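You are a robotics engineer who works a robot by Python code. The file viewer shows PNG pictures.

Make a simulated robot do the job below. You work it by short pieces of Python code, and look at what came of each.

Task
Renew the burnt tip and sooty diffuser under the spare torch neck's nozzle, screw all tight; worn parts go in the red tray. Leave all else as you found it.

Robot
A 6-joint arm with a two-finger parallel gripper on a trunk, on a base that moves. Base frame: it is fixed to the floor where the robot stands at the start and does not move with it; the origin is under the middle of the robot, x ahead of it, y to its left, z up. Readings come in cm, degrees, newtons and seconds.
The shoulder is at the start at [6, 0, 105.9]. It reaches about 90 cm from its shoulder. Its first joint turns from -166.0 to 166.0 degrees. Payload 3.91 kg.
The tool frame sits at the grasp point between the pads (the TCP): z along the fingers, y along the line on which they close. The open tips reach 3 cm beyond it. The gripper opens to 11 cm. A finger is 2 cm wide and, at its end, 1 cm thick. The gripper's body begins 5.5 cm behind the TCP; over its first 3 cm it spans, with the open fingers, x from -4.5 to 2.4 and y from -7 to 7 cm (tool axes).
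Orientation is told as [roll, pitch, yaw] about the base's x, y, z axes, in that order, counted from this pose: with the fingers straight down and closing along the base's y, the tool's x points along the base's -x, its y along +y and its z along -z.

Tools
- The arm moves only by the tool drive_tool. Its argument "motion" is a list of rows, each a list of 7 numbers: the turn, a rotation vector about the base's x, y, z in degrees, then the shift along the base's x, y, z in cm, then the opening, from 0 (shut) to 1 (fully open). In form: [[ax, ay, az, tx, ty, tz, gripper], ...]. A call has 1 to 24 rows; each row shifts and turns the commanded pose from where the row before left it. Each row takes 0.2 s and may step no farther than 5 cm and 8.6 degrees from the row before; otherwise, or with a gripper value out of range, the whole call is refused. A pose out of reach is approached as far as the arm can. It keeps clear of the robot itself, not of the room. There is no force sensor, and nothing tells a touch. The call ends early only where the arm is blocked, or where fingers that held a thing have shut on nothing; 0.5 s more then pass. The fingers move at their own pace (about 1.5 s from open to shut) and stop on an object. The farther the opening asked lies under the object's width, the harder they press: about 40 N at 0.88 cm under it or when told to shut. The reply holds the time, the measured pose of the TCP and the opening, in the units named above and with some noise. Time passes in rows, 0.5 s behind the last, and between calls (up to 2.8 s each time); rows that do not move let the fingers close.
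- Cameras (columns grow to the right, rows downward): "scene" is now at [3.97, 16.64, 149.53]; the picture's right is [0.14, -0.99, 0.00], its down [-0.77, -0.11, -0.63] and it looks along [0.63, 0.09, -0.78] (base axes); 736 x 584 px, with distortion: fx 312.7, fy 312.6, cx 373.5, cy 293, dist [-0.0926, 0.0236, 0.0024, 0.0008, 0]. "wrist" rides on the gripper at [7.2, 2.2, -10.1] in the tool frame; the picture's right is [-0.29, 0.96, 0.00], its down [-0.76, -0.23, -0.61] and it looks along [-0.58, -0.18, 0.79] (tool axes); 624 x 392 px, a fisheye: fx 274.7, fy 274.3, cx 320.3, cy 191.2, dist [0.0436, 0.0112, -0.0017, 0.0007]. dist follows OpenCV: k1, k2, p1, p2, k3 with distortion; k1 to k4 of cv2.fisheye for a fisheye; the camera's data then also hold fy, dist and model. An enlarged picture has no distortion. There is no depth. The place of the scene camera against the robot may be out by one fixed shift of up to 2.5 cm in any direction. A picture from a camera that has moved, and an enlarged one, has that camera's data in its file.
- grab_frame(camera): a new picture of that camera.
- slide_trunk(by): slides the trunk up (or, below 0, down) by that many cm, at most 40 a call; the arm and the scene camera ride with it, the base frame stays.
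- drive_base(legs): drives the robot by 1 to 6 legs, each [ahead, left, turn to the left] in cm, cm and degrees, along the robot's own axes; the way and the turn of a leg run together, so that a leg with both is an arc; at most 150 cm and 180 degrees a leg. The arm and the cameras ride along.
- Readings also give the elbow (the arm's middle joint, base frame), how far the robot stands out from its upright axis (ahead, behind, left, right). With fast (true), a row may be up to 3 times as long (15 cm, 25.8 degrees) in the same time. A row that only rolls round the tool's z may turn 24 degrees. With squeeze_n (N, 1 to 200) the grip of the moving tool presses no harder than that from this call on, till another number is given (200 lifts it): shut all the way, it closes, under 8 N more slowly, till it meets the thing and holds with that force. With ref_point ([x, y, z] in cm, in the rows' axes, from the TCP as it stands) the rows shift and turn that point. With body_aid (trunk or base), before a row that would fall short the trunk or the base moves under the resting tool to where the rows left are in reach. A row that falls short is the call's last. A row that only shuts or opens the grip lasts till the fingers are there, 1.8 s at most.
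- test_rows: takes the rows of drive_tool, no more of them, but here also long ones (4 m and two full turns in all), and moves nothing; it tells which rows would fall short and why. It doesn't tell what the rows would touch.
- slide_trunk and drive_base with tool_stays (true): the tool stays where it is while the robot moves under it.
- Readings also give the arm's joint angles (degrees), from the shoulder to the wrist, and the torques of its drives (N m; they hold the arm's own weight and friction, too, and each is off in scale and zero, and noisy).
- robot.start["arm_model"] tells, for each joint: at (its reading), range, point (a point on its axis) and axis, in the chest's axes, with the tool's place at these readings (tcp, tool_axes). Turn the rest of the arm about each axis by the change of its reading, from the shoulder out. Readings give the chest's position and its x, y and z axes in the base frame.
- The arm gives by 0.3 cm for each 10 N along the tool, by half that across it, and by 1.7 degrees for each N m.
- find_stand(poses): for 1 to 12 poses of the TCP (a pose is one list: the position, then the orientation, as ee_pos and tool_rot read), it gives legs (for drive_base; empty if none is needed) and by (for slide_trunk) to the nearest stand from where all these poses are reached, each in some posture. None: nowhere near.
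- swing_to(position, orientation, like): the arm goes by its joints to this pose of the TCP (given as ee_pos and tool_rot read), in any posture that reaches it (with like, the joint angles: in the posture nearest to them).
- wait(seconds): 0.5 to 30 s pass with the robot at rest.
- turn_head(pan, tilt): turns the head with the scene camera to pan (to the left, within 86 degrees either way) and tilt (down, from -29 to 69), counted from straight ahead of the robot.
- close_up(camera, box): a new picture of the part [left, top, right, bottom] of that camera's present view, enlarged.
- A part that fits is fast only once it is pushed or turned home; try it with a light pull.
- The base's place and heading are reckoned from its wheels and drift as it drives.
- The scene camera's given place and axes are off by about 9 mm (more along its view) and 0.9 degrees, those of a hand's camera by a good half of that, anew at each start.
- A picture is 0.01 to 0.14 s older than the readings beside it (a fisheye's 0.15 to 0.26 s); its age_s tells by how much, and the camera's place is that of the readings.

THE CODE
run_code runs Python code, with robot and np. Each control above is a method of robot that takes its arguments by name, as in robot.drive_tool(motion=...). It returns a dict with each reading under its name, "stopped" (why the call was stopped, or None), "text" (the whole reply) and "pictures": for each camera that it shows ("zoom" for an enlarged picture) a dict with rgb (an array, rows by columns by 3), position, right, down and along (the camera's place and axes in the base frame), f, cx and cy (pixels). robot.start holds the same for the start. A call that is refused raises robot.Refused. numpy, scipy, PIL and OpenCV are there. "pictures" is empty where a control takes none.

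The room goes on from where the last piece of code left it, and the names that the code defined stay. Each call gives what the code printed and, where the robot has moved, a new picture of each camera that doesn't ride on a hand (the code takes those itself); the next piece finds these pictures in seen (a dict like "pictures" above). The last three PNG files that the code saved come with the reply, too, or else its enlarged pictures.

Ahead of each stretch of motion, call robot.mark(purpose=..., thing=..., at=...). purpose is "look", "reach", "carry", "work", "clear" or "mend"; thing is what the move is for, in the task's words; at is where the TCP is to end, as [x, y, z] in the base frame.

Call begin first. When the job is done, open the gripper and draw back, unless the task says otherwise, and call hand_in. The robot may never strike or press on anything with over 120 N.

Request:
begin()

```text
The code runs in /workdir/runs/start0.
t: 0.0
ee_pos: [40.44, -21.67, 111.02]
tool_rot: [0.1, 0.0, 0.0]
grip_width: 10.99
joint angles: [32.3, 18.1, 0.0, 84.1, 0.0, 77.8, -32.3]
joint torques: [0.71, -8.54, -0.58, -9.07, 0.02, 0.11, 0.03]
elbow: [13.04, -4.36, 141.51]
trunk travel left (down, up): [-49.9, 9.1]
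robot x, y, heading: [0.01, -0.01, 0.1]
stands out: [45.7, 29.6, 29.6, 29.6]
chest position: [-0.03, -0.02, 106.02]
chest axes: [[1.0, 0.0, -0.0004], [0.0, 1.0, 0.0], [0.0004, 0.0, 1.0]]
head pan, tilt: [7.8, 50.9]
at 0 s; pictures: scene
```

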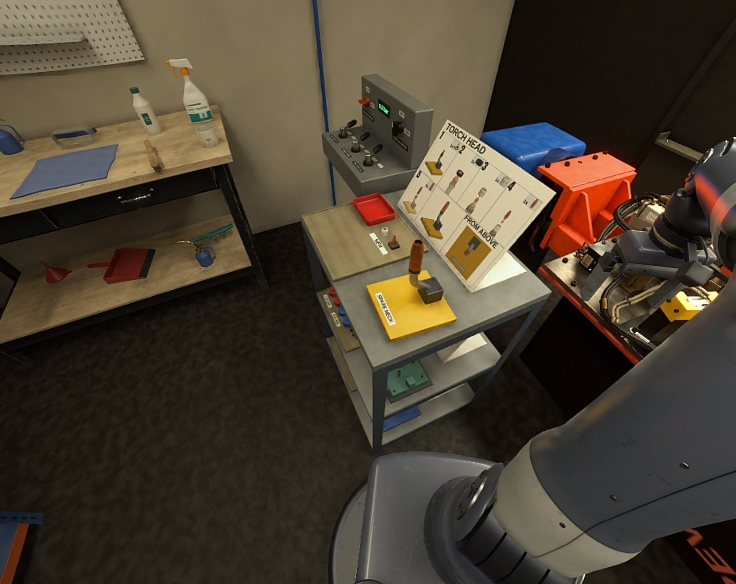

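```python
from PIL import Image
import json
def save(p,name):
    Image.fromarray(p['rgb']).save(name)
print({k:v for k,v in robot.start.items() if k not in('pictures',)})
r=robot.close_up(camera='scene',box=[390,110,565,300]); save(r['pictures']['zoom'],'a.png'); print(r['text'])
r=robot.close_up(camera='scene',box=[355,225,475,345]); save(r['pictures']['zoom'],'b.png')
r=robot.close_up(camera='scene',box=[335,180,425,270]); save(r['pictures']['zoom'],'c.png')
print({k:v for k,v in r['pictures']['zoom'].items() if k!='rgb'})
```

```text
{'stopped': None, 'text': 't: 0.0\nee_pos: [40.44, -21.67, 111.02]\ntool_rot: [0.1, 0.0, 0.0]\ngrip_width: 10.99\njoint angles: [32.3, 18.1, 0.0, 84.1, 0.0, 77.8, -32.3]\njoint torques: [0.71, -8.54, -0.58, -9.07, 0.02, 0.11, 0.03]\nelbow: [13.04, -4.36, 141.51]\ntrunk travel left (down, up): [-49.9, 9.1]\nrobot x, y, heading: [0.01, -0.01, 0.1]\nstands out: [45.7, 29.6, 29.6, 29.6]\nchest position: [-0.03, -0.02, 106.02]\nchest axes: [[1.0, 0.0, -0.0004], [0.0, 1.0, 0.0], [0.0004, 0.0, 1.0]]\nhead pan, tilt: [7.8, 50.9]', 't': 0.0, 'ee_pos': [40.44, -21.67, 111.02], 'tool_rot': [0.1, 0.0, 0.0], 'grip_width': 10.99, 'joint angles': [32.3, 18.1, 0.0, 84.1, 0.0, 77.8, -32.3], 'joint torques': [0.71, -8.54, -0.58, -9.07, 0.02, 0.11, 0.03], 'elbow': [13.04, -4.36, 141.51], 'trunk travel left (down, up)': [-49.9, 9.1], 'robot x, y, heading': [0.01, -0.01, 0.1], 'stands out': [45.7, 29.6, 29.6, 29.6], 'chest position': [-0.03, -0.02, 106.02], 'chest axes': [[1.0, 0.0, -0.0004], [0.0, 1.0, 0.0], [0.0004, 0.0, 1.0]], 'head pan, tilt': [7.8, 50.9], 'arm_model': {'at': [32.32, 18.09, 0.0, 84.14, 0.0, 77.77, -32.31], 'range': [[-164.0, 164.0], [-84.0, 118.0], [0.0, 0.0], [2.0, 152.0], [-164.0, 164.0], [-115.0, 115.0], [-172.0, 172.0]], 'point': [[5.96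, 0.0, -16.54], [5.96, 0.0, 0.02], [8.82, -1.82, 10.4], [13.09, -4.52, 35.55], [21.43, -9.8, 30.35], [40.3, -21.74, 25.51], [40.3, -21.74, 18.51]], 'axis': [[0.0004, 0.0, -1.0], [0.5346, 0.8451, 0.0002], [0.0, 0.0, 0.0], [0.5346, 0.8451, 0.0002], [0.826, -0.5225, -0.2116], [0.5346, 0.8451, 0.0002], [0.0003, 0.0, -1.0]], 'slides': [False, False, False, False, False, False, False], 'tcp': [40.31, -21.74, 5.01], 'tool_axes': [[-1.0, 0.0001, -0.0003], [0.0001, 1.0, 0.0], [0.0003, 0.0, -1.0]]}}
2.87 times; it has an f, cx and cy of its own
{'position': array([  3.97,  16.64, 149.53]), 'right': array([ 0.1355, -0.9908,  0.    ]), 'down': array([-0.7686, -0.1051, -0.631 ]), 'along': array([ 0.6252,  0.0855, -0.7758]), 'f': 1980.0, 'cx': 326.5, 'cy': 728.1, 'age_s': 0.076}
at 0 s; pictures: a.png, b.png, c.png
```

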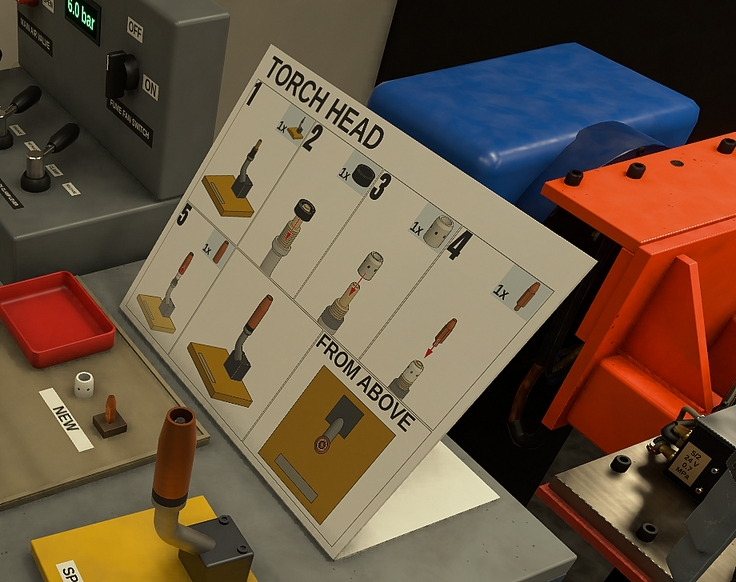

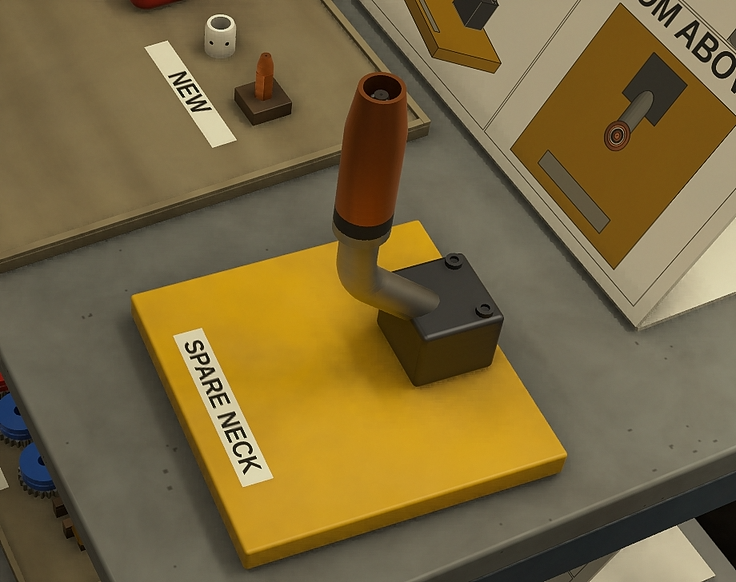

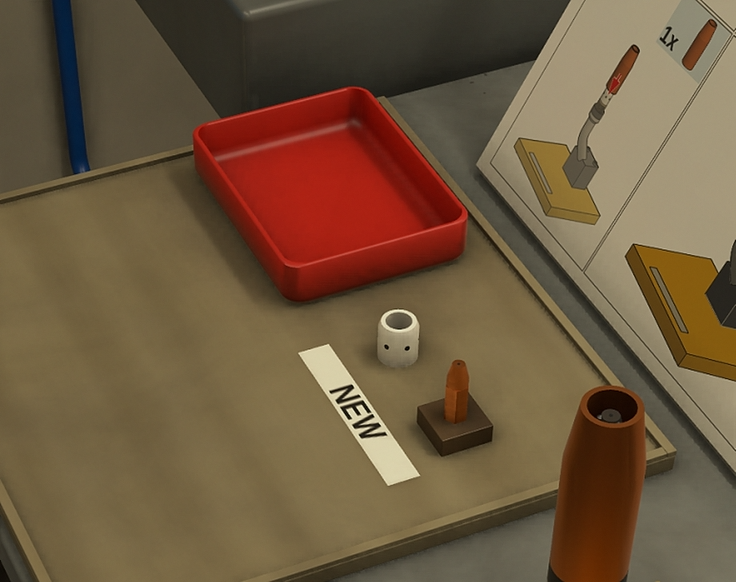

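```python
r=robot.close_up(camera='scene',box=[415,125,495,205]); save(r['pictures']['zoom'],'a.png'); print(r['text'])
r=robot.close_up(camera='scene',box=[460,160,550,245]); save(r['pictures']['zoom'],'b.png')
r=robot.close_up(camera='scene',box=[395,170,505,290]); save(r['pictures']['zoom'],'c.png')
```

```text
6.73 times; it has an f, cx and cy of its own
at 0 s; pictures: a.png, b.png, c.png
```

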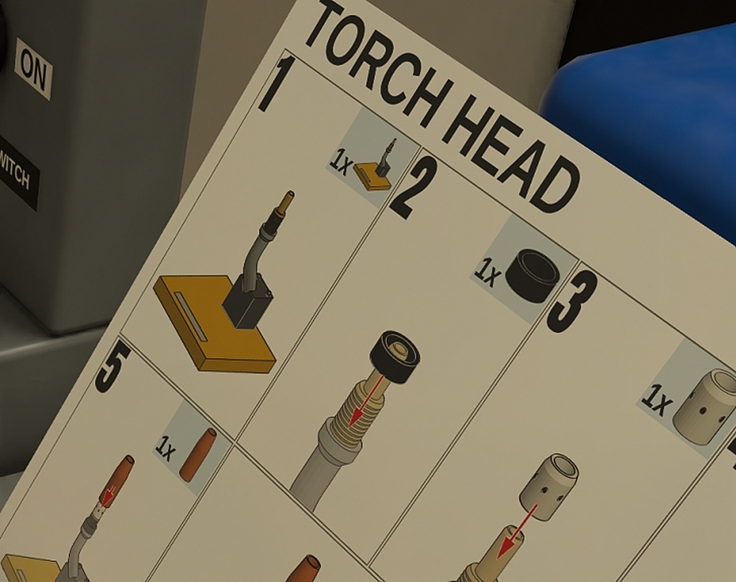

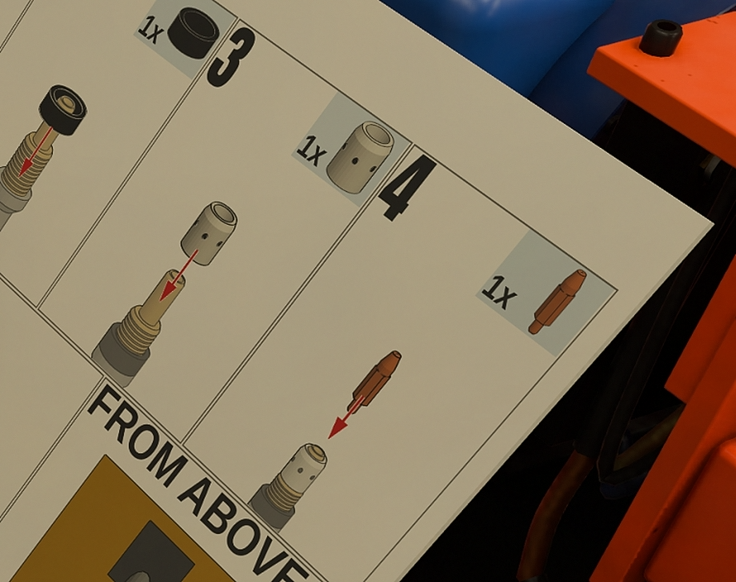

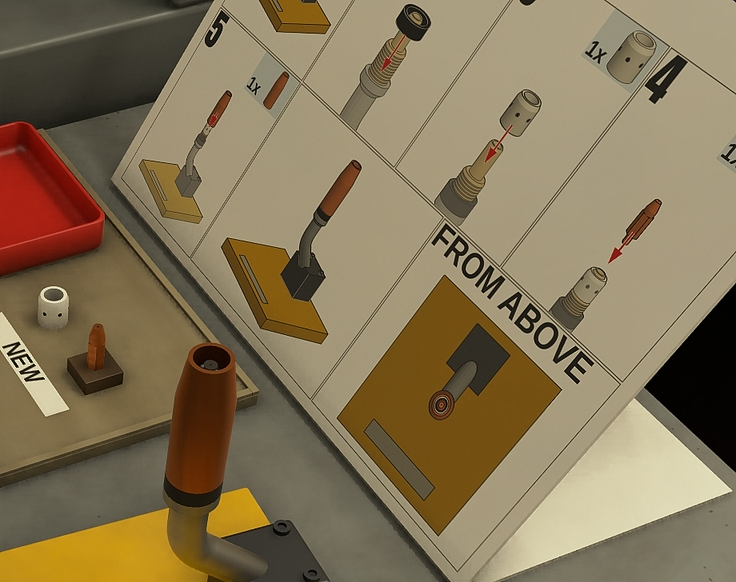

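```python
r=robot.grab_frame(camera='wrist'); W0=r['pictures']['wrist']; save(W0,'a.png'); print(r['text'])
print({k:v for k,v in W0.items() if k!='rgb'})
r=robot.grab_frame(camera='scene'); S0=r['pictures']['scene']
print({k:v for k,v in S0.items() if k!='rgb'})
```

```text
taken
{'position': array([ 33.18, -19.5 , 121.02]), 'right': array([ 2.898e-01,  9.571e-01, -5.000e-04]), 'down': array([ 0.7604, -0.23  ,  0.6074]), 'along': array([ 0.5812, -0.1764, -0.7944]), 'f': 274.7, 'cx': 320.3, 'cy': 191.2, 'fy': 274.3, 'dist': array([ 0.0436,  0.0112, -0.0017,  0.0007]), 'model': 'fisheye', 'age_s': 0.169}
{'position': array([  3.97,  16.64, 149.53]), 'right': array([ 0.1355, -0.9908,  0.    ]), 'down': array([-0.7686, -0.1051, -0.631 ]), 'along': array([ 0.6252,  0.0855, -0.7758]), 'f': 312.7, 'cx': 373.5, 'cy': 293.0, 'fy': 312.6, 'dist': array([-0.0926,  0.0236,  0.0024,  0.0008,  0.    ]), 'model': 'radial', 'age_s': 0.076}
at 0 s; pictures: a.png
```

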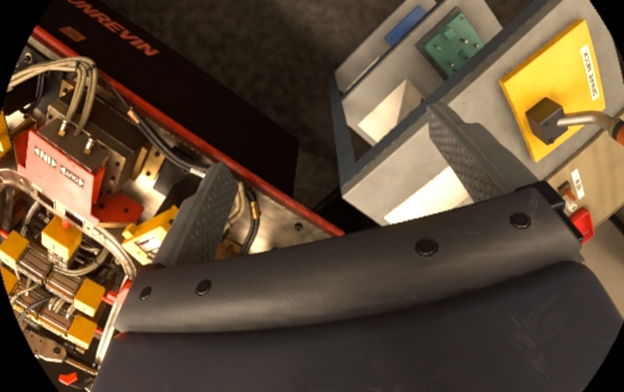

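```python
import cv2
from scipy.spatial.transform import Rotation as Rot
from scipy.optimize import least_squares
np.set_printoptions(precision=3,suppress=True,linewidth=150)
def camR(p): return np.array([p['right'],p['down'],p['along']]).T
def K(p): return np.array([[p['f'],0,p['cx']],[0,p.get('fy',p['f']),p['cy']],[0,0,1.]])
def ray(p,u,v):
    pt=np.array([[[u,v]]],float)
    m=p.get('model')
    if m=='fisheye': x=cv2.fisheye.undistortPoints(pt,K(p),np.array(p['dist'],float))[0,0]
    elif m=='radial': x=cv2.undistortPointsIter(pt,K(p),np.array(p['dist'],float),None,None,(3,100,1e-9))[0,0]
    else: x=np.array([(u-p['cx'])/p['f'],(v-p['cy'])/p.get('fy',p['f'])])
    d=camR(p)@np.array([x[0],x[1],1.]); return np.array(p['position'],float),d/np.linalg.norm(d)
def proj(p,X):
    X=np.atleast_2d(np.array(X,float)); c=(X-p['position'])@camR(p); m=p.get('model')
    if m=='fisheye': o=cv2.fisheye.projectPoints(c[None],np.zeros(3),np.zeros(3),K(p),np.array(p['dist'],float))[0][0]
    elif m=='radial': o=cv2.projectPoints(c,np.zeros(3),np.zeros(3),K(p),np.array(p['dist'],float))[0][:,0]
    else: o=np.c_[c[:,0]/c[:,2]*p['f']+p['cx'],c[:,1]/c[:,2]*p.get('fy',p['f'])+p['cy']]
    return o
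def tri(rays):
    A=np.zeros((3,3));b=np.zeros(3)
    for o,d in rays:
        M=np.eye(3)-np.outer(d,d);A+=M;b+=M@o
    X=np.linalg.solve(A,b)
    return X,[float(np.linalg.norm(np.cross(X-o,d))) for o,d in rays]
def atz(p,u,v,z):
    o,d=ray(p,u,v); return o+d*(z-o[2])/d[2]
def zoom(cam,box,name=None):
    p=robot.close_up(camera=cam,box=[int(round(b)) for b in box])['pictures']['zoom']
    if name: save(p,name)
    return p
ZW0=zoom('wrist',[470,10,624,200],'a.png')
ZS0=zoom('scene',[355,225,475,345],'b.png')
print({k:v for k,v in ZW0.items() if k!='rgb'})
```

```text
{'position': array([ 33.18, -19.5 , 121.02]), 'right': array([ 0.29 ,  0.957, -0.001]), 'down': array([ 0.76 , -0.23 ,  0.607]), 'along': array([ 0.581, -0.176, -0.794]), 'f': 284.3, 'cx': 14.1, 'cy': 609.6, 'age_s': 0.169}
at 0 s; pictures: a.png, b.png
```

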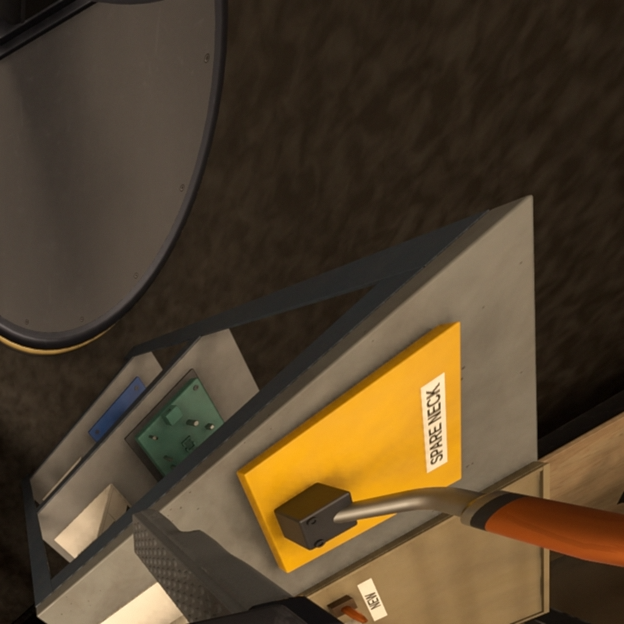

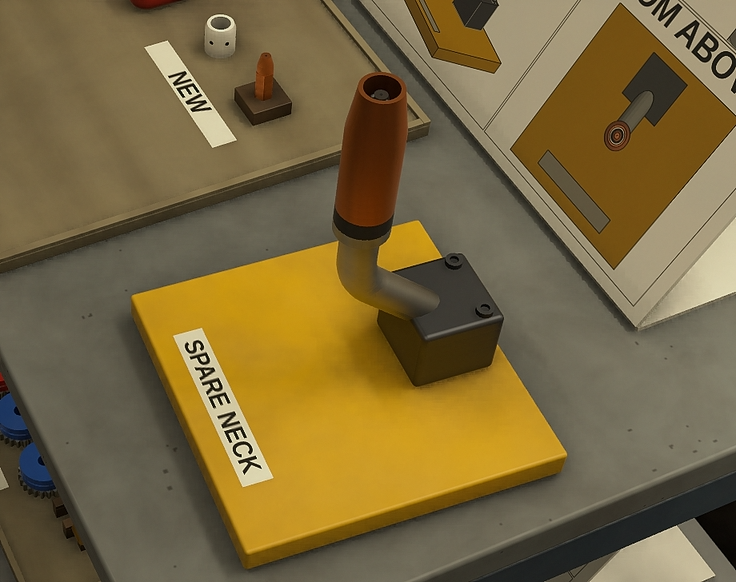

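```python
pairs={'plate near-left':((245,556),(459,322)),'plate near-right':((567,455),(243,473)),'plate far-right':((417,221),(288,572)),'plate far-left':((131,296),(461,478)),
'bolt near':((485,309),(311,521)),'bolt far':((454,260),(319,543)),'insul':((362,226),(484,511)),'newtip top':((265,54),(365,620)),'NEW':((190,93),(373,599))}
for k,(a,b) in pairs.items():
    print(k,*tri([ray(ZS0,*a),ray(ZW0,*b)]))
for z in (100,102,104,106):print(atz(ZS0,381,87,z))
Z=zoom('wrist',[560,90,624,170],'a.png')
Z2=zoom('scene',[290,130,560,400],'b.png')
```

```text
plate near-left [39.989 17.676 87.759] [0.5993160731754154, 0.5993160731754184]
plate near-right [47.64   2.465 87.853] [0.7353627519902084, 0.7353627519902042]
plate far-right [62.88  10.449 87.694] [0.5821604387653071, 0.5821604387652835]
plate far-left [55.105 25.501 87.738] [0.6461442376637038, 0.6461442376637226]
bolt near [52.986  7.301 92.07 ] [0.6626826233215746, 0.6626826233215967]
bolt far [56.048  8.908 92.081] [0.6632947301263291, 0.6632947301263661]
insul [51.566 14.048 98.729] [0.5808352539711813, 0.5808352539711708]
newtip top [72.102 20.134 90.788] [0.6904897391670253, 0.6904897391670366]
NEW [72.539 24.575 86.861] [0.6516835277110634, 0.6516835277110476]
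[ 60.637  13.711 100.   ]
[ 58.349  13.829 102.   ]
[ 56.061  13.948 104.   ]
[ 53.773  14.066 106.   ]
at 0 s; pictures: a.png, b.png
```

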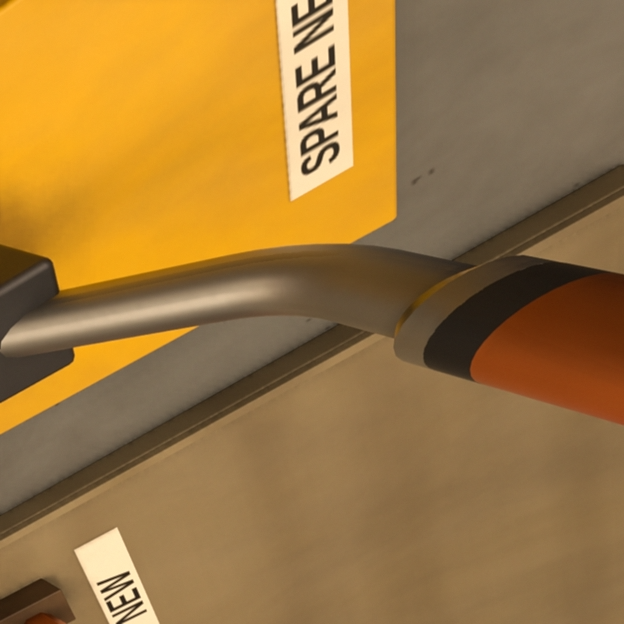

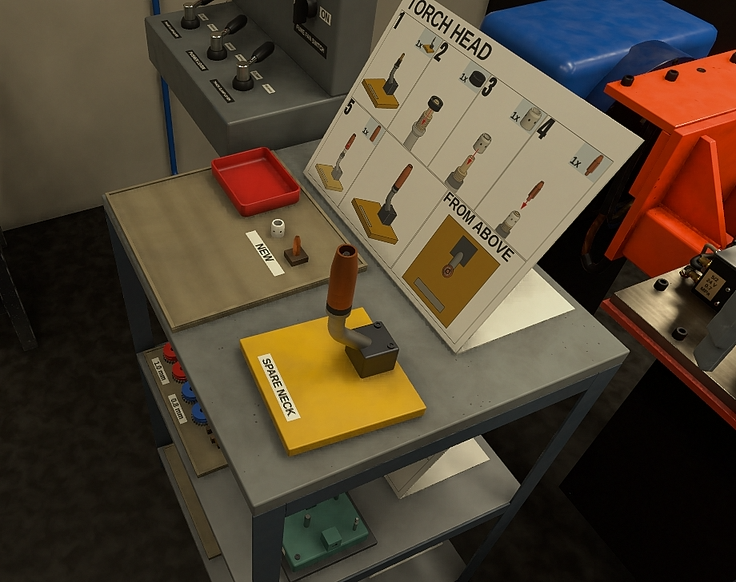

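```python
print('corner',tri([ray(Z2,253,503),ray(ZW0,532,196)]))
print('mat corner',tri([ray(Z2,174,329),ray(ZW0,547,462)]))
for k,uv in {'near-left':(253,503),'near-right':(629,351),'far-left':(103,195),'card near bot':(456,352),'card far bot':(303,172),'diff':(278,234),'tipblock':(296,260),'tray':(256,190)}.items():
    print(k,atz(Z2,*uv,86.3))
for z in (105,110,115):print('card top near',atz(Z2,644,140,z))
for k,uv in {'cart foot':(376,450),'bench foot':(268,289),'bench foot L':(12,362),'rack':(40,520),'wall':(300,222)}.items():
    print(k,atz(S0,*uv,0),atz(S0,*uv,80))
Z3=zoom('scene',[0,300,420,584],'a.png')
Z4=zoom('scene',[395,230,445,285],'b.png')
```

```text
corner (array([33.904, 20.684, 86.152]), [0.8053814609335793, 0.805381460933594])
mat corner (array([56.222, 34.237, 87.159]), [0.6788651481286121, 0.6788651481286315])
near-left [34.662 21.    86.3  ]
near-right [ 62.045 -23.711  86.3  ]
far-left [84.22  52.001 86.3  ]
card near bot [58.882 -1.802 86.3  ]
card far bot [94.682 20.941 86.3  ]
diff [78.589 23.283 86.3  ]
tipblock [73.255 20.061 86.3  ]
tray [88.814 27.999 86.3  ]
card top near [ 80.135 -21.336 105.   ]
card top near [ 71.583 -17.072 110.   ]
card top near [ 63.031 -12.808 115.   ]
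cart foot [35.649 19.882  0.   ] [18.701 18.147 80.   ]
bench foot [118.754  99.449   0.   ] [57.343 55.145 80.   ]
bench foot L [ 47.554 229.837   0.   ] [ 24.236 115.774  80.   ]
rack [-12.698 153.089   0.   ] [-3.781 80.087 80.   ]
wall [186.475  98.514   0.   ] [88.833 54.711 80.   ]
at 0 s; pictures: a.png, b.png
```

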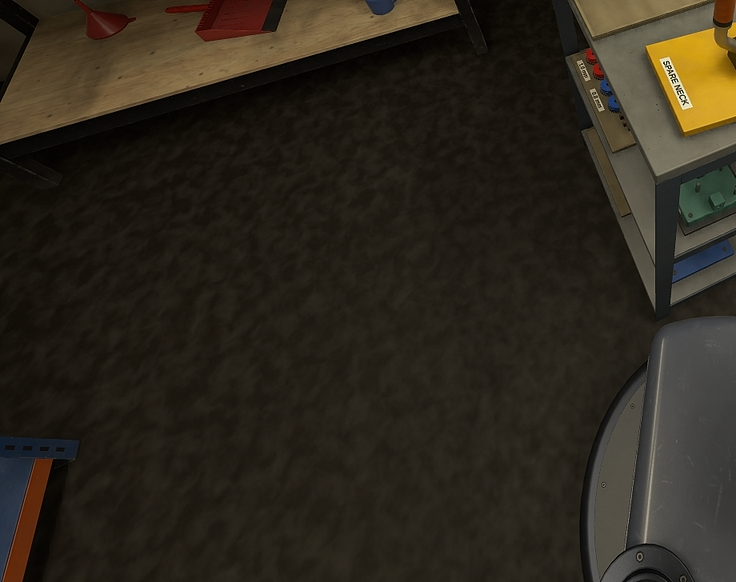

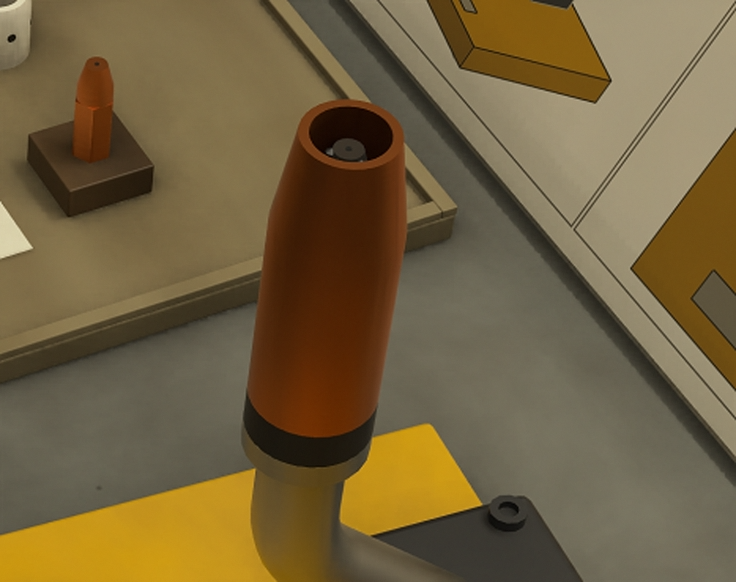

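```python
def R2(a): a=np.radians(a); return np.array([[np.cos(a),-np.sin(a)],[np.sin(a),np.cos(a)]])
def leg_for(p0,h0,p1,h1):
    t=np.radians(h1-h0); d=R2(-(h0+(h1-h0)/2))@(np.array(p1,float)-p0)
    if abs(t)>1e-6: d=d*(t/2)/np.sin(t/2)
    return [float(d[0]),float(d[1]),h1-h0]
legs=[leg_for(np.zeros(2),0,[0,38],-25),leg_for(np.array([0,38.]),-25,[26.7,59.6],-50)]
print(legs)
C=np.array([34.3,20.8]);e1=np.array([.85,.527]);nn=np.array([-.527,.85])
def cartd(p):
    a=(p-C)@e1;b=(p-C)@nn
    return np.hypot(max(-a,0,a-60),max(b,0,-53-b))
for mode in (0,1):
  p=np.zeros(2);h=0;out=[]
  for L in legs:
    h0=h
    for i in range(20):
        p=p+R2(h+L[2]/40 if mode==0 else h0)@np.array(L[:2])/20;h+=L[2]/20
        hand=p+R2(h)@[40.4,-21.7]
        out.append((cartd(p)-29.6,np.linalg.norm(hand-[51.6,14])))
  print(mode,p,h,np.min(out,0))
r=robot.find_stand(poses=[[51.6,14,105,0,0,0],[51.6,14,118,0,0,0],[72.6,20,91,0,0,0],[88,28,93,0,0,0]]);print(r['text'])
```

```text
[[-8.290313946973065, 37.395189618639556, -25], [8.09736899171729, 33.656717805112216, -25]]
0 [26.701 59.601] -50.0 [ 6.758 15.57 ]
1 [13.272 64.476] -50.0 [ 8.397 29.377]
legs: [[37.5, 60.0, 0.0]]
by: 0.0
at 0 s; pictures: scene
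```

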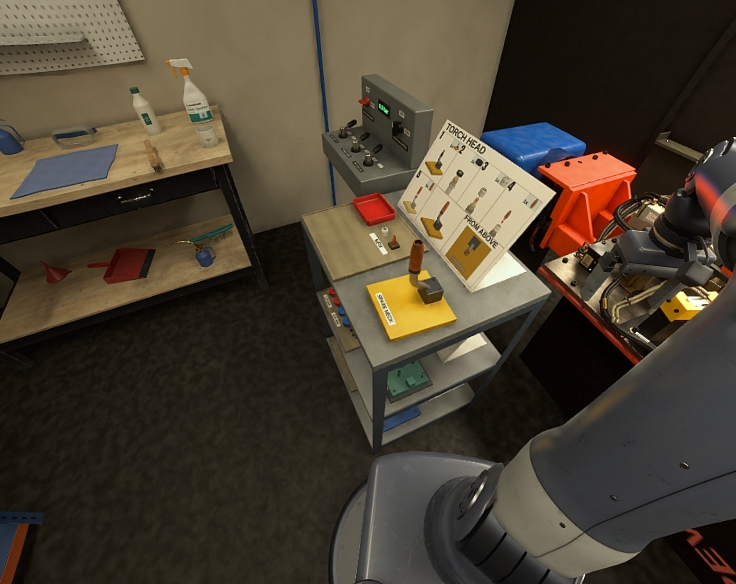

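```python
robot.mark(purpose='reach',thing="spare torch neck's nozzle",at=[36.1,14.7,111])
r=robot.drive_base(legs=[[round(x,1) for x in L] for L in legs]);print(r['text']);last=r
W1=robot.grab_frame(camera='wrist')['pictures']['wrist'];save(W1,'a.png')
```

```text
t: 4.3
ee_pos: [35.64, 14.35, 110.91]
tool_rot: [0.1, 0.2, -49.9]
grip_width: 10.99
joint angles: [32.3, 18.1, 0.0, 84.1, 0.0, 77.8, -32.3]
joint torques: [-0.11, -8.37, -0.74, -8.8, 0.2, 0.14, 0.0]
elbow: [31.26, 46.0, 141.57]
trunk travel left (down, up): [-49.9, 9.1]
robot x, y, heading: [26.17, 59.3, -49.7]
stands out: [45.7, 29.6, 29.6, 29.6]
chest position: [26.24, 59.2, 105.89]
chest axes: [[0.6441, -0.7649, -0.0003], [0.7649, 0.6441, 0.0004], [-0.0001, -0.0005, 1.0]]
head pan, tilt: [7.8, 50.9]
at 4 s; pictures: scene, a.png
```

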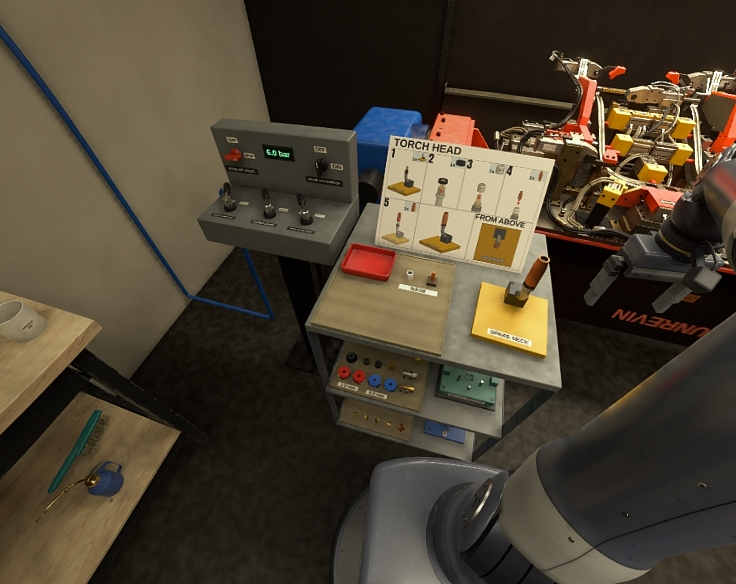

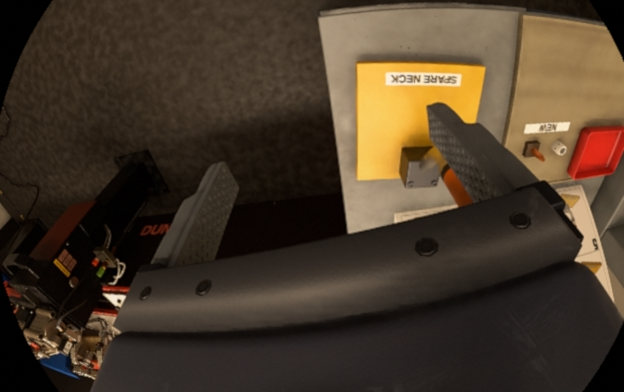

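```python
S1=seen['scene']
zoom('scene',[370,130,560,280],'a.png')
zoom('scene',[325,340,445,440],'b.png')
ZS1=zoom('scene',[390,235,570,375],'c.png')
```

```text
at 4 s; pictures: a.png, b.png, c.png
```

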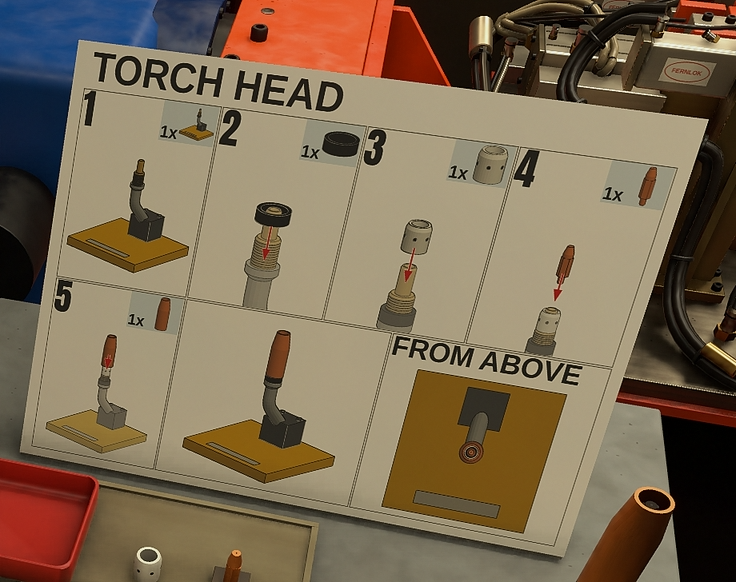

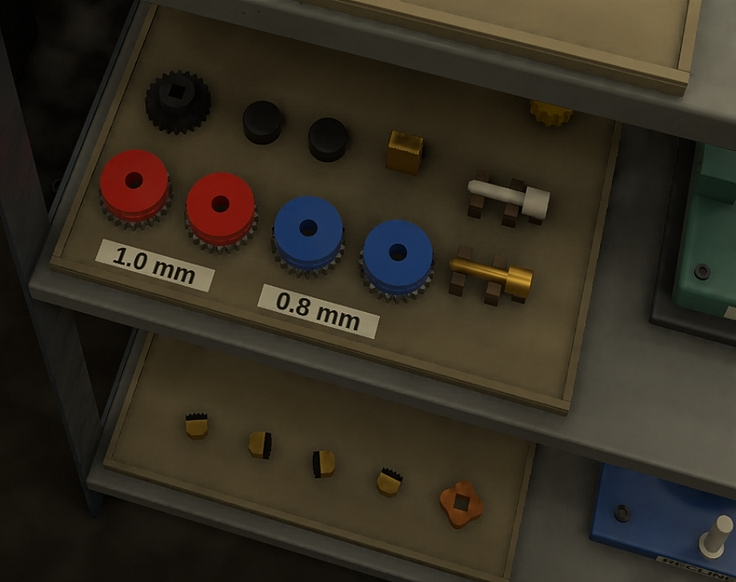

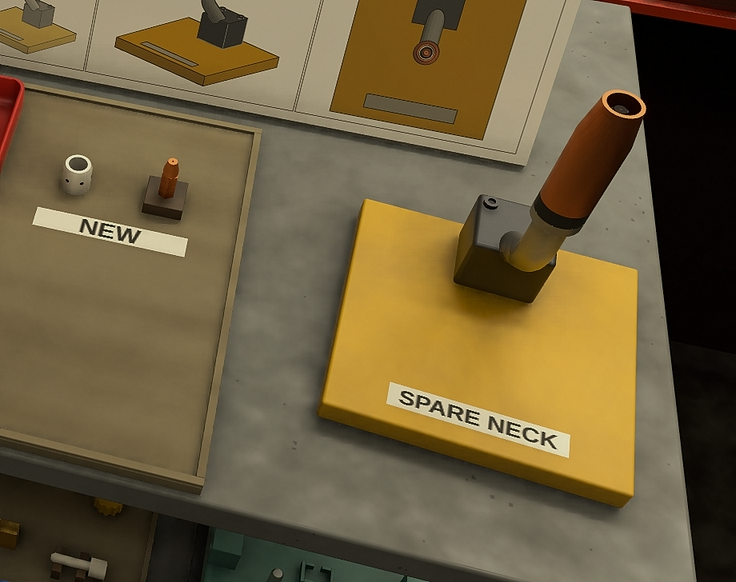

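```python
ZS1n=zoom('scene',[490,245,565,315],'a.png')
ZS1p=zoom('scene',[390,255,450,300],'b.png')
ZW1=zoom('wrist',[350,50,590,210],'c.png')
```

```text
at 4 s; pictures: a.png, b.png, c.png
```

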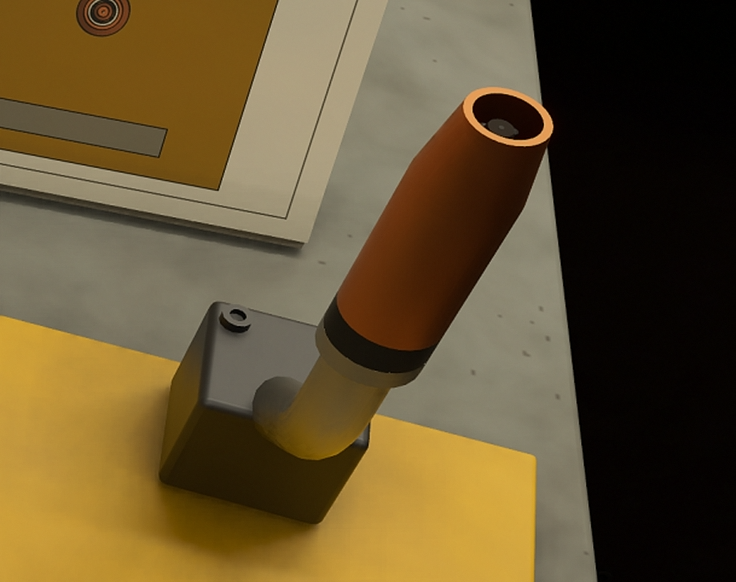

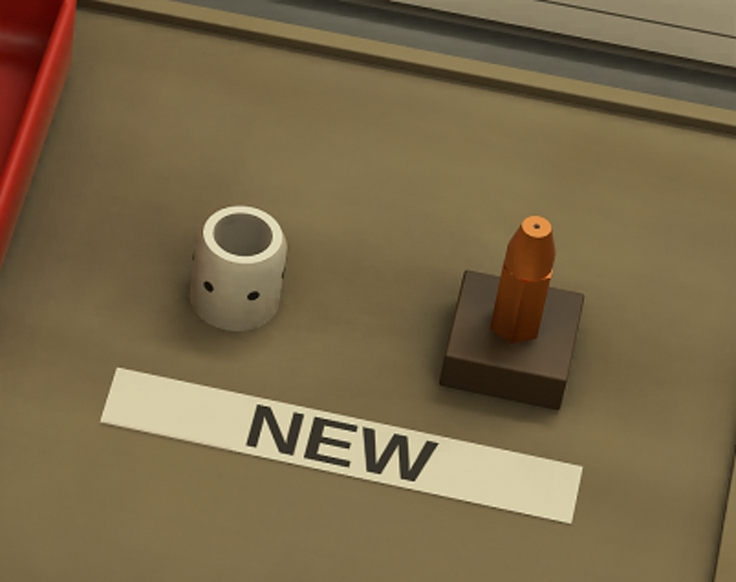

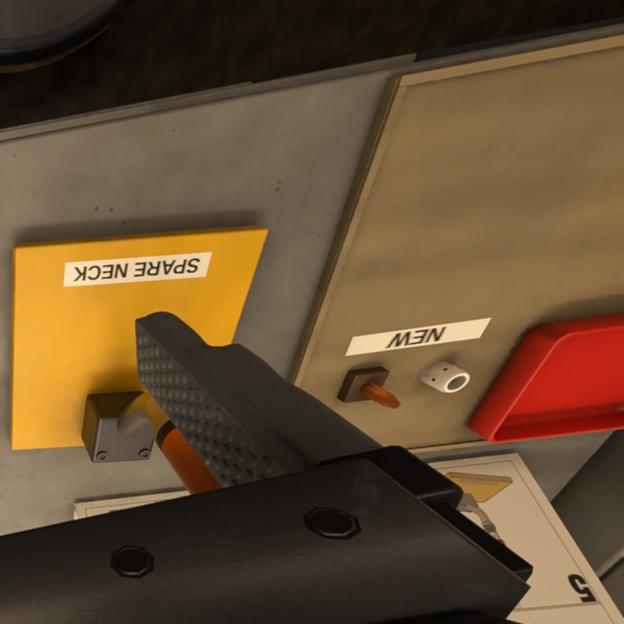

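```python
P={'plate FL':((ZS1,319,403),(ZW1,268,229)),'plate FR':((ZS1,633,497),(ZW1,15,247)),'plate BR':((ZS1,637,269),(ZW1,12,449)),
'lab1':((ZS1,390,382),(ZW1,205,277)),'lab2':((ZS1,386,404),(ZW1,212,252)),'lab3':((ZS1,569,458),(ZW1,65,263)),'lab4':((ZS1,570,434),(ZW1,63,287)),
'bolt':((ZS1n,235,314),(ZW1,145,455)),
'new1':((ZS1p,117,367),(ZW1,480,337)),'new2':((ZS1p,100,422),(ZW1,491,318)),'new3':((ZS1p,572,524),(ZW1,352,337)),'new4':((ZS1p,583,467),(ZW1,345,356)),
'tip':((ZS1p,536,226),(ZW1,396,404)),'diff':((ZS1p,243,234),(ZW1,457,382)),'ins':((ZS1n,378,335),(ZW1,172,435))}
for k,v in P.items(): print(k,*tri([ray(*a) for a in v]))
print('top (two stands)',tri([ray(ZS1n,508,116),ray(Z4,351,134)]))
for z in (106,107,108):print(atz(ZS1n,508,116,z))
ZS1g=zoom('scene',[570,215,720,330],'a.png')
```

```text
plate FL [54.546 24.667 87.627] [0.26937142207494885, 0.26937142207495407]
plate FR [39.138 16.997 88.107] [0.23361872122347954, 0.23361872122345442]
plate BR [47.035  1.644 87.772] [0.24679482226845897, 0.24679482226847096]
lab1 [52.572 20.58  87.969] [0.23177175985569828, 0.2317717598556851]
lab2 [51.83  22.053 88.002] [0.23518232841005254, 0.23518232841005243]
lab3 [42.798 17.473 88.174] [0.22127321968361896, 0.22127321968361935]
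lab4 [43.556 16.022 88.152] [0.242306428014037, 0.24230642801403196]
bolt [55.453  7.902 92.078] [0.2322570621111609, 0.2322570621111523]
new1 [76.825 25.678 86.891] [0.27578101835780316, 0.27578101835777963]
new2 [76.015 26.999 86.844] [0.2518292365209552, 0.2518292365209344]
new3 [67.374 21.635 86.86 ] [0.2514012174560614, 0.2514012174560663]
new4 [68.239 20.286 86.892] [0.23135903237286065, 0.2313590323728828]
tip [71.39  19.111 90.917] [0.3068470107838264, 0.3068470107838081]
diff [76.539 22.308 88.897] [0.2883878434488362, 0.2883878434488256]
ins [50.796 12.772 98.823] [0.2984750789414097, 0.2984750789414085]
top (two stands) (array([ 50.8  ,  14.221, 108.424]), [0.12434201653749814, 0.1243420165374878])
[ 51.251  11.291 106.   ]
[ 51.027  12.567 107.   ]
[ 50.803  13.844 108.   ]
at 4 s; pictures: a.png
```

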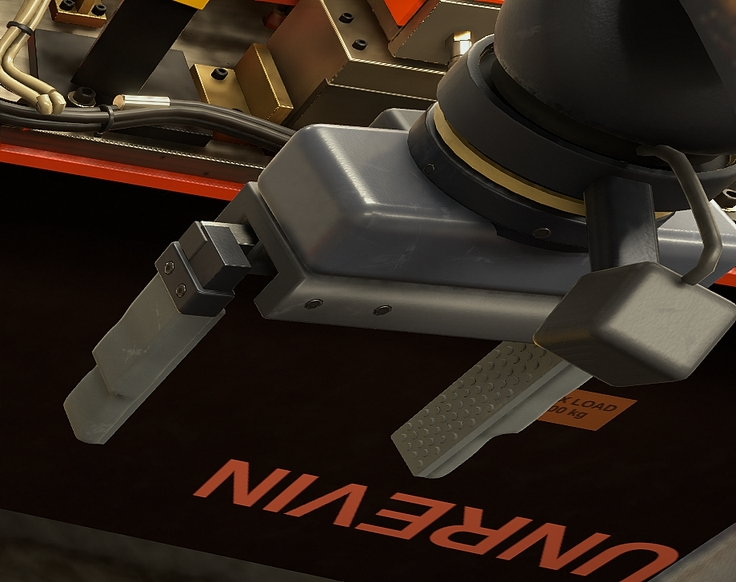

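```python
for p in (W1,ZW1,robot.grab_frame(camera='wrist')['pictures']['wrist']): print(p['position'],p['right'],p['along'])
R0=np.diag([-1.,1,-1])
def toolR(rpy): return Rot.from_euler('xyz',rpy,degrees=True).as_matrix()@R0
cmd={'p':np.array([35.64,14.35,110.95]),'yaw':-49.9,'g':1.0}
def rows_to(p=None,yaw=None,g=None,n=None,step=3.0,ease=False,st=None):
    st=st or cmd
    p=st['p'] if p is None else np.array(p,float); yaw=st['yaw'] if yaw is None else yaw; g=st['g'] if g is None else g
    d=p-st['p']; dy=yaw-st['yaw']
    m=max(1,int(np.ceil(np.linalg.norm(d)/step-1e-9)),int(np.ceil(abs(dy)/8.5-1e-9)))
    n=max(n or 0,m)
    rows=[[0,0,dy/n,*(d/n),st['g']+(g-st['g'])*(i+1)/n] for i in range(n)]
    return [[float(x) for x in r] for r in rows],{'p':p.copy(),'yaw':yaw,'g':g}
LOG=[]
def run(rows,quiet=False,**kw):
    global last
    for i in range(0,len(rows),24):
        ch=rows[i:i+24]
        r=robot.drive_tool(motion=ch,**kw); last=r
        a=np.array(ch); cmd['p']=cmd['p']+a[:,3:6].sum(0); cmd['yaw']+=a[:,2].sum(); cmd['g']=float(a[-1,6])
        LOG.append((dict(cmd),{k:v for k,v in r.items() if k not in('pictures','text')}))
        if not quiet: show(r)
        if r['stopped']: print('STOPPED',r['text']); break
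    return r
def show(r): print('t',r['t'],'cmd',cmd['p'],round(cmd['yaw'],1),'| pos',r['ee_pos'],r['tool_rot'],'w',r['grip_width'],'j7',r['joint angles'][-1],'tq',r['joint torques'])
def path(*wps):
    st=dict(cmd);rows=[]
    for w in wps:
        rr,st=rows_to(st=st,**w);rows+=rr
    return rows
rows=path(dict(p=[43,13.6,114.5],yaw=-109),dict(p=[49,13,114.5],yaw=-168),dict(p=[50.9,12.8,112.5],yaw=-227))
print(len(rows),robot.test_rows(motion=rows)['text'])
```

```text
[ 32.47  21.19 121.11] [ 0.919  0.394 -0.   ] [ 0.24  -0.559 -0.794]
[ 32.47  21.19 121.11] [ 0.919  0.394 -0.   ] [ 0.24  -0.559 -0.794]
[ 32.47  21.19 121.11] [ 0.919  0.394 -0.   ] [ 0.24  -0.559 -0.794]
21 every row is in reach
at 4 s; pictures: scene
```

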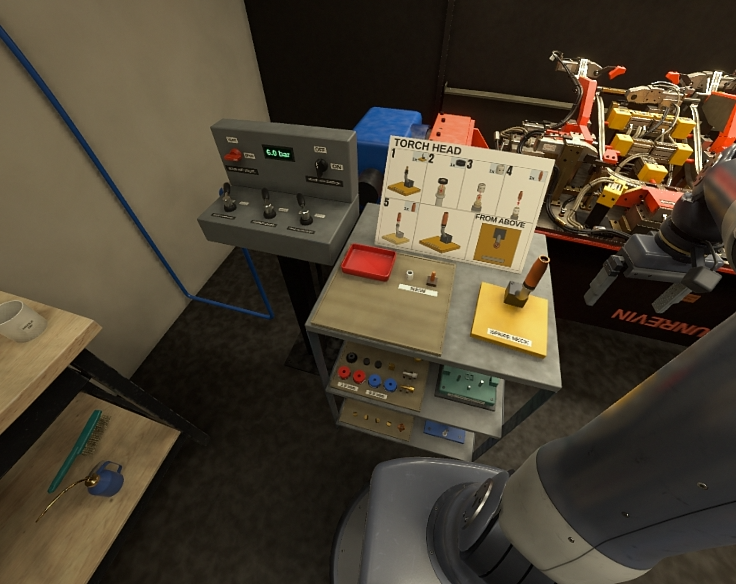

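```python
def wz(X,half,name=None,cam='wrist'):
    f=robot.grab_frame(camera=cam)['pictures'][cam]
    u,v=proj(f,X)[0]; H,W=f['rgb'].shape[:2]
    box=[max(0,u-half),max(0,v-half),min(W,u+half),min(H,v+half)]
    return zoom(cam,box,name)
def sz(X,half,name=None): return wz(X,half,name,'scene')
V={}
def snap(tag,pts):
    f=robot.grab_frame(camera='wrist')['pictures']['wrist']
    d={'full':f,'r':{k:v for k,v in last.items() if k not in('pictures','text')},'cmd':dict(cmd)}
    for k,(X,h) in pts.items():
        u,v=proj(f,X)[0]
        if 10<u<614 and 5<v<340:
            d[k]=zoom('wrist',[max(0,u-h),max(0,v-h),min(624,u+h),min(392,v+h)])
    V[tag]=d; return d
PTS={'noz':([50.9,12.8,105],52),'lab':([47.7,19,88],60),'new':([73,22,88],52),'blk':([54,7.5,92],52)}
robot.mark(purpose='reach',thing="spare torch neck's nozzle",at=[50.9,12.8,104.5])
run(path(dict(p=[43,13.6,113.2],yaw=-109,g=0.8)))
d=snap('a1',PTS);save(d['full'],'a.png')
run(path(dict(p=[48.5,13,113.2],yaw=-168,g=0.6)))
d=snap('a2',PTS);save(d['full'],'b.png');save(d['noz'],'c.png')
print(V['a1'].keys(),V['a2'].keys())
```

```text
t 6.6 cmd [ 43.   13.6 113.2] -109.0 | pos [43.04, 13.58, 113.14] [-0.2, 0.0, -108.9] w 8.85 j7 36.4 tq [0.69, -9.21, -0.51, -9.17, 0.09, 0.16, -0.01]
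t 8.4 cmd [ 48.5  13.  113.2] -168.0 | pos [48.56, 13.02, 113.17] [0.1, -0.2, -168.1] w 6.65 j7 102.1 tq [1.0, -10.14, -0.54, -8.82, 0.15, -0.04, -0.01]
dict_keys(['full', 'r', 'cmd', 'noz', 'lab', 'blk']) dict_keys(['full', 'r', 'cmd', 'noz', 'lab', 'blk'])
at 8 s; pictures: scene, a.png, b.png, c.png
```

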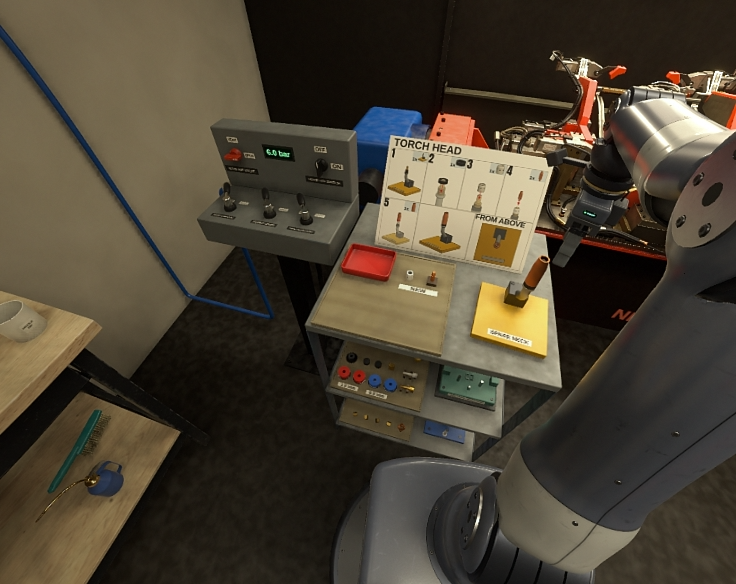

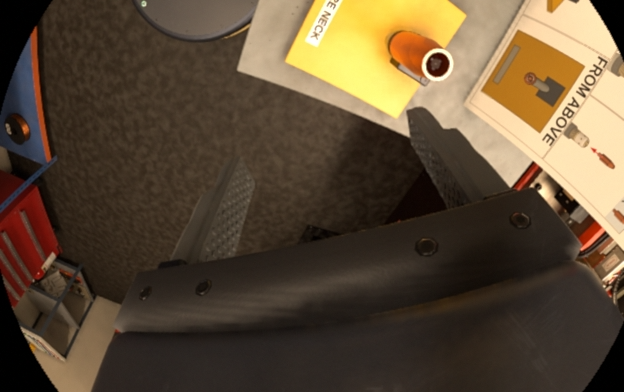

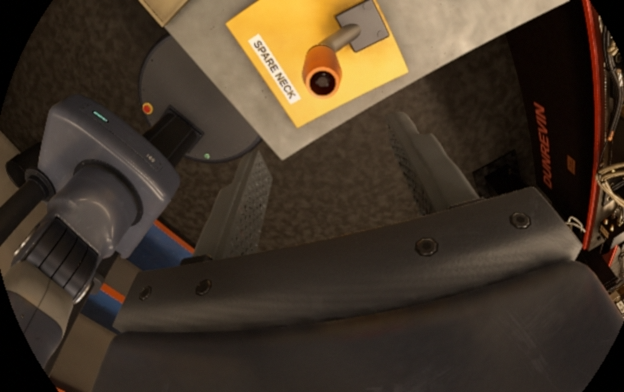

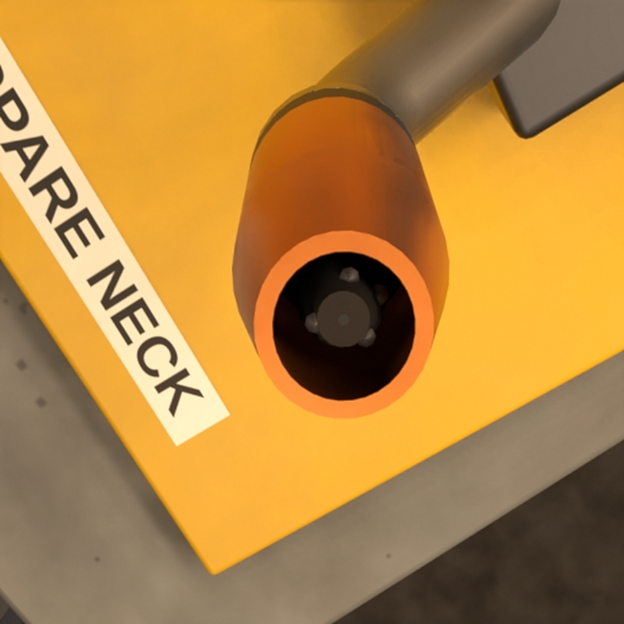

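```python
from scipy import ndimage as ndi
def radial_edges(p,c,r0,r1,sign=1,ch=0,n=90,sig=1.0):
    im=p['rgb'].astype(float); im=im[...,ch] if ch is not None else im.mean(2)
    im=ndi.gaussian_filter(im,sig); out=[]
    rs=np.arange(r0,r1,0.25)
    for a in np.linspace(0,2*np.pi,n,endpoint=False):
        xs=c[0]+rs*np.cos(a);ys=c[1]+rs*np.sin(a)
        g=np.gradient(ndi.map_coordinates(im,[ys,xs],order=3,mode='nearest',prefilter=False))*sign
        i=g.argmax(); out.append((xs[i],ys[i]))
    return np.array(out)
def ellfit(pts,it=3):
    pts=np.array(pts,np.float32)
    for _ in range(it):
        (cx,cy),(a,b),an=cv2.fitEllipse(pts)
        q=(pts-[cx,cy])@R2(an); e=(np.hypot(q[:,0]/a*2,q[:,1]/b*2)-1)*(a+b)/4
        k=np.abs(e)<max(0.5,2.5*np.median(np.abs(e))); pts=pts[k]
    return np.array([cx,cy]),(a,b),pts,float(np.std(e[k]))
def darkblob(p,uv,thr=110):
    m=p['rgb'][...,0]<thr
    m=ndi.binary_fill_holes(m); lab,n=ndi.label(m); l=lab[int(uv[1]),int(uv[0])]
    ys,xs=np.nonzero(lab==l); return np.array([xs.mean(),ys.mean()]),np.sqrt(len(xs)/np.pi)
def mouth(p,X):
    c,r=darkblob(p,proj(p,X)[0]); return ellfit(radial_edges(p,c,r*0.7,r*1.25))
M={}
for t in ('a1','a2'):
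    M[t]=mouth(V[t]['noz'],[50.9,12.8,107.2]); print(M[t][0],M[t][1],M[t][3])
print(tri([ray(V[t]['noz'],*M[t][0]) for t in M]))
print(tri([ray(V[t]['noz'],*M[t][0]) for t in M]+[ray(ZS1n,508,116)]))
save(V['a1']['noz'],'a.png');save(V['a1']['lab'],'b.png');save(V['a2']['lab'],'c.png')
```

```text
[343.552 331.7  ] (113.39775848388672, 153.1470489501953) 0.11397985474734049
[312.663 301.984] (540.6609497070312, 602.9966430664062) 25.29213787778948
(array([ 51.606,  12.791, 105.836]), [0.0746690990060416, 0.07466909900604428])
(array([ 51.416,  12.818, 106.781]), [0.3791489642744654, 0.383750898671922, 0.5121492870830533])
at 8 s; pictures: a.png, b.png, c.png
```

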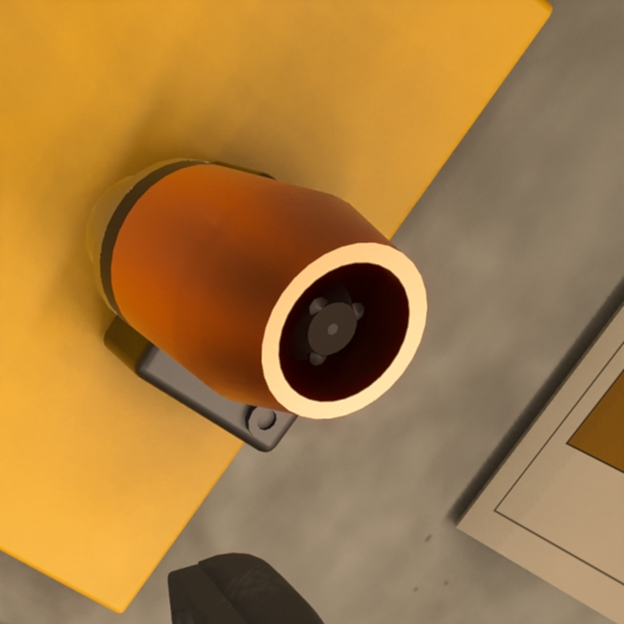

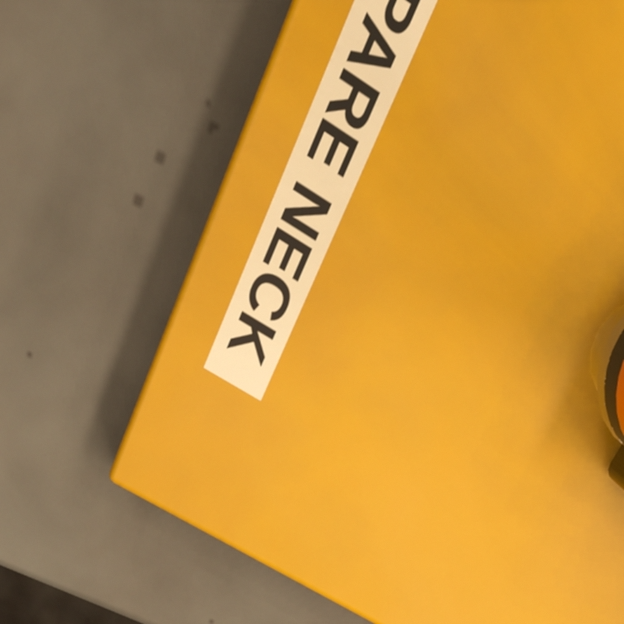

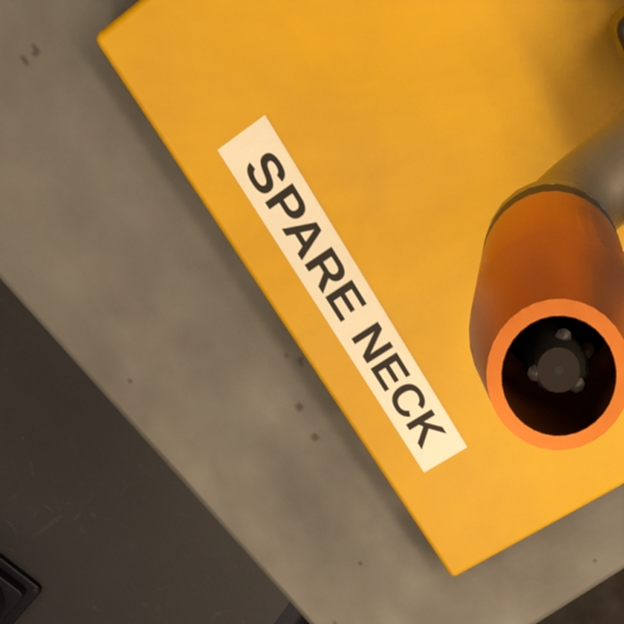

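```python
M['a2']=ellfit(radial_edges(V['a2']['noz'],(344,326),55,84));print(M['a2'][:2],M['a2'][3])
X,res=tri([ray(V[t]['noz'],*M[t][0]) for t in M]);print(X,res)
run(path(dict(p=[X[0],X[1],111.5],yaw=-227,g=0.42)))
d=snap('a3',PTS);save(d['full'],'a.png');save(d['noz'],'b.png')
ZS3=sz([50.9,12.8,108.5],45,'c.png')
```

```text
(array([343.441, 325.737]), (142.29534912109375, 148.5917510986328)) 0.11026993165768774
[ 51.466  12.626 105.897] [0.298589591651956, 0.29858959165195853]
t 10.2 cmd [ 51.466  12.626 111.5  ] -227.0 | pos [51.48, 12.73, 111.3] [0.0, -0.1, 132.8] w 4.64 j7 164.1 tq [0.8, -10.03, -0.55, -9.35, 0.12, -0.04, -0.01]
at 10 s; pictures: scene, a.png, b.png, c.png
```

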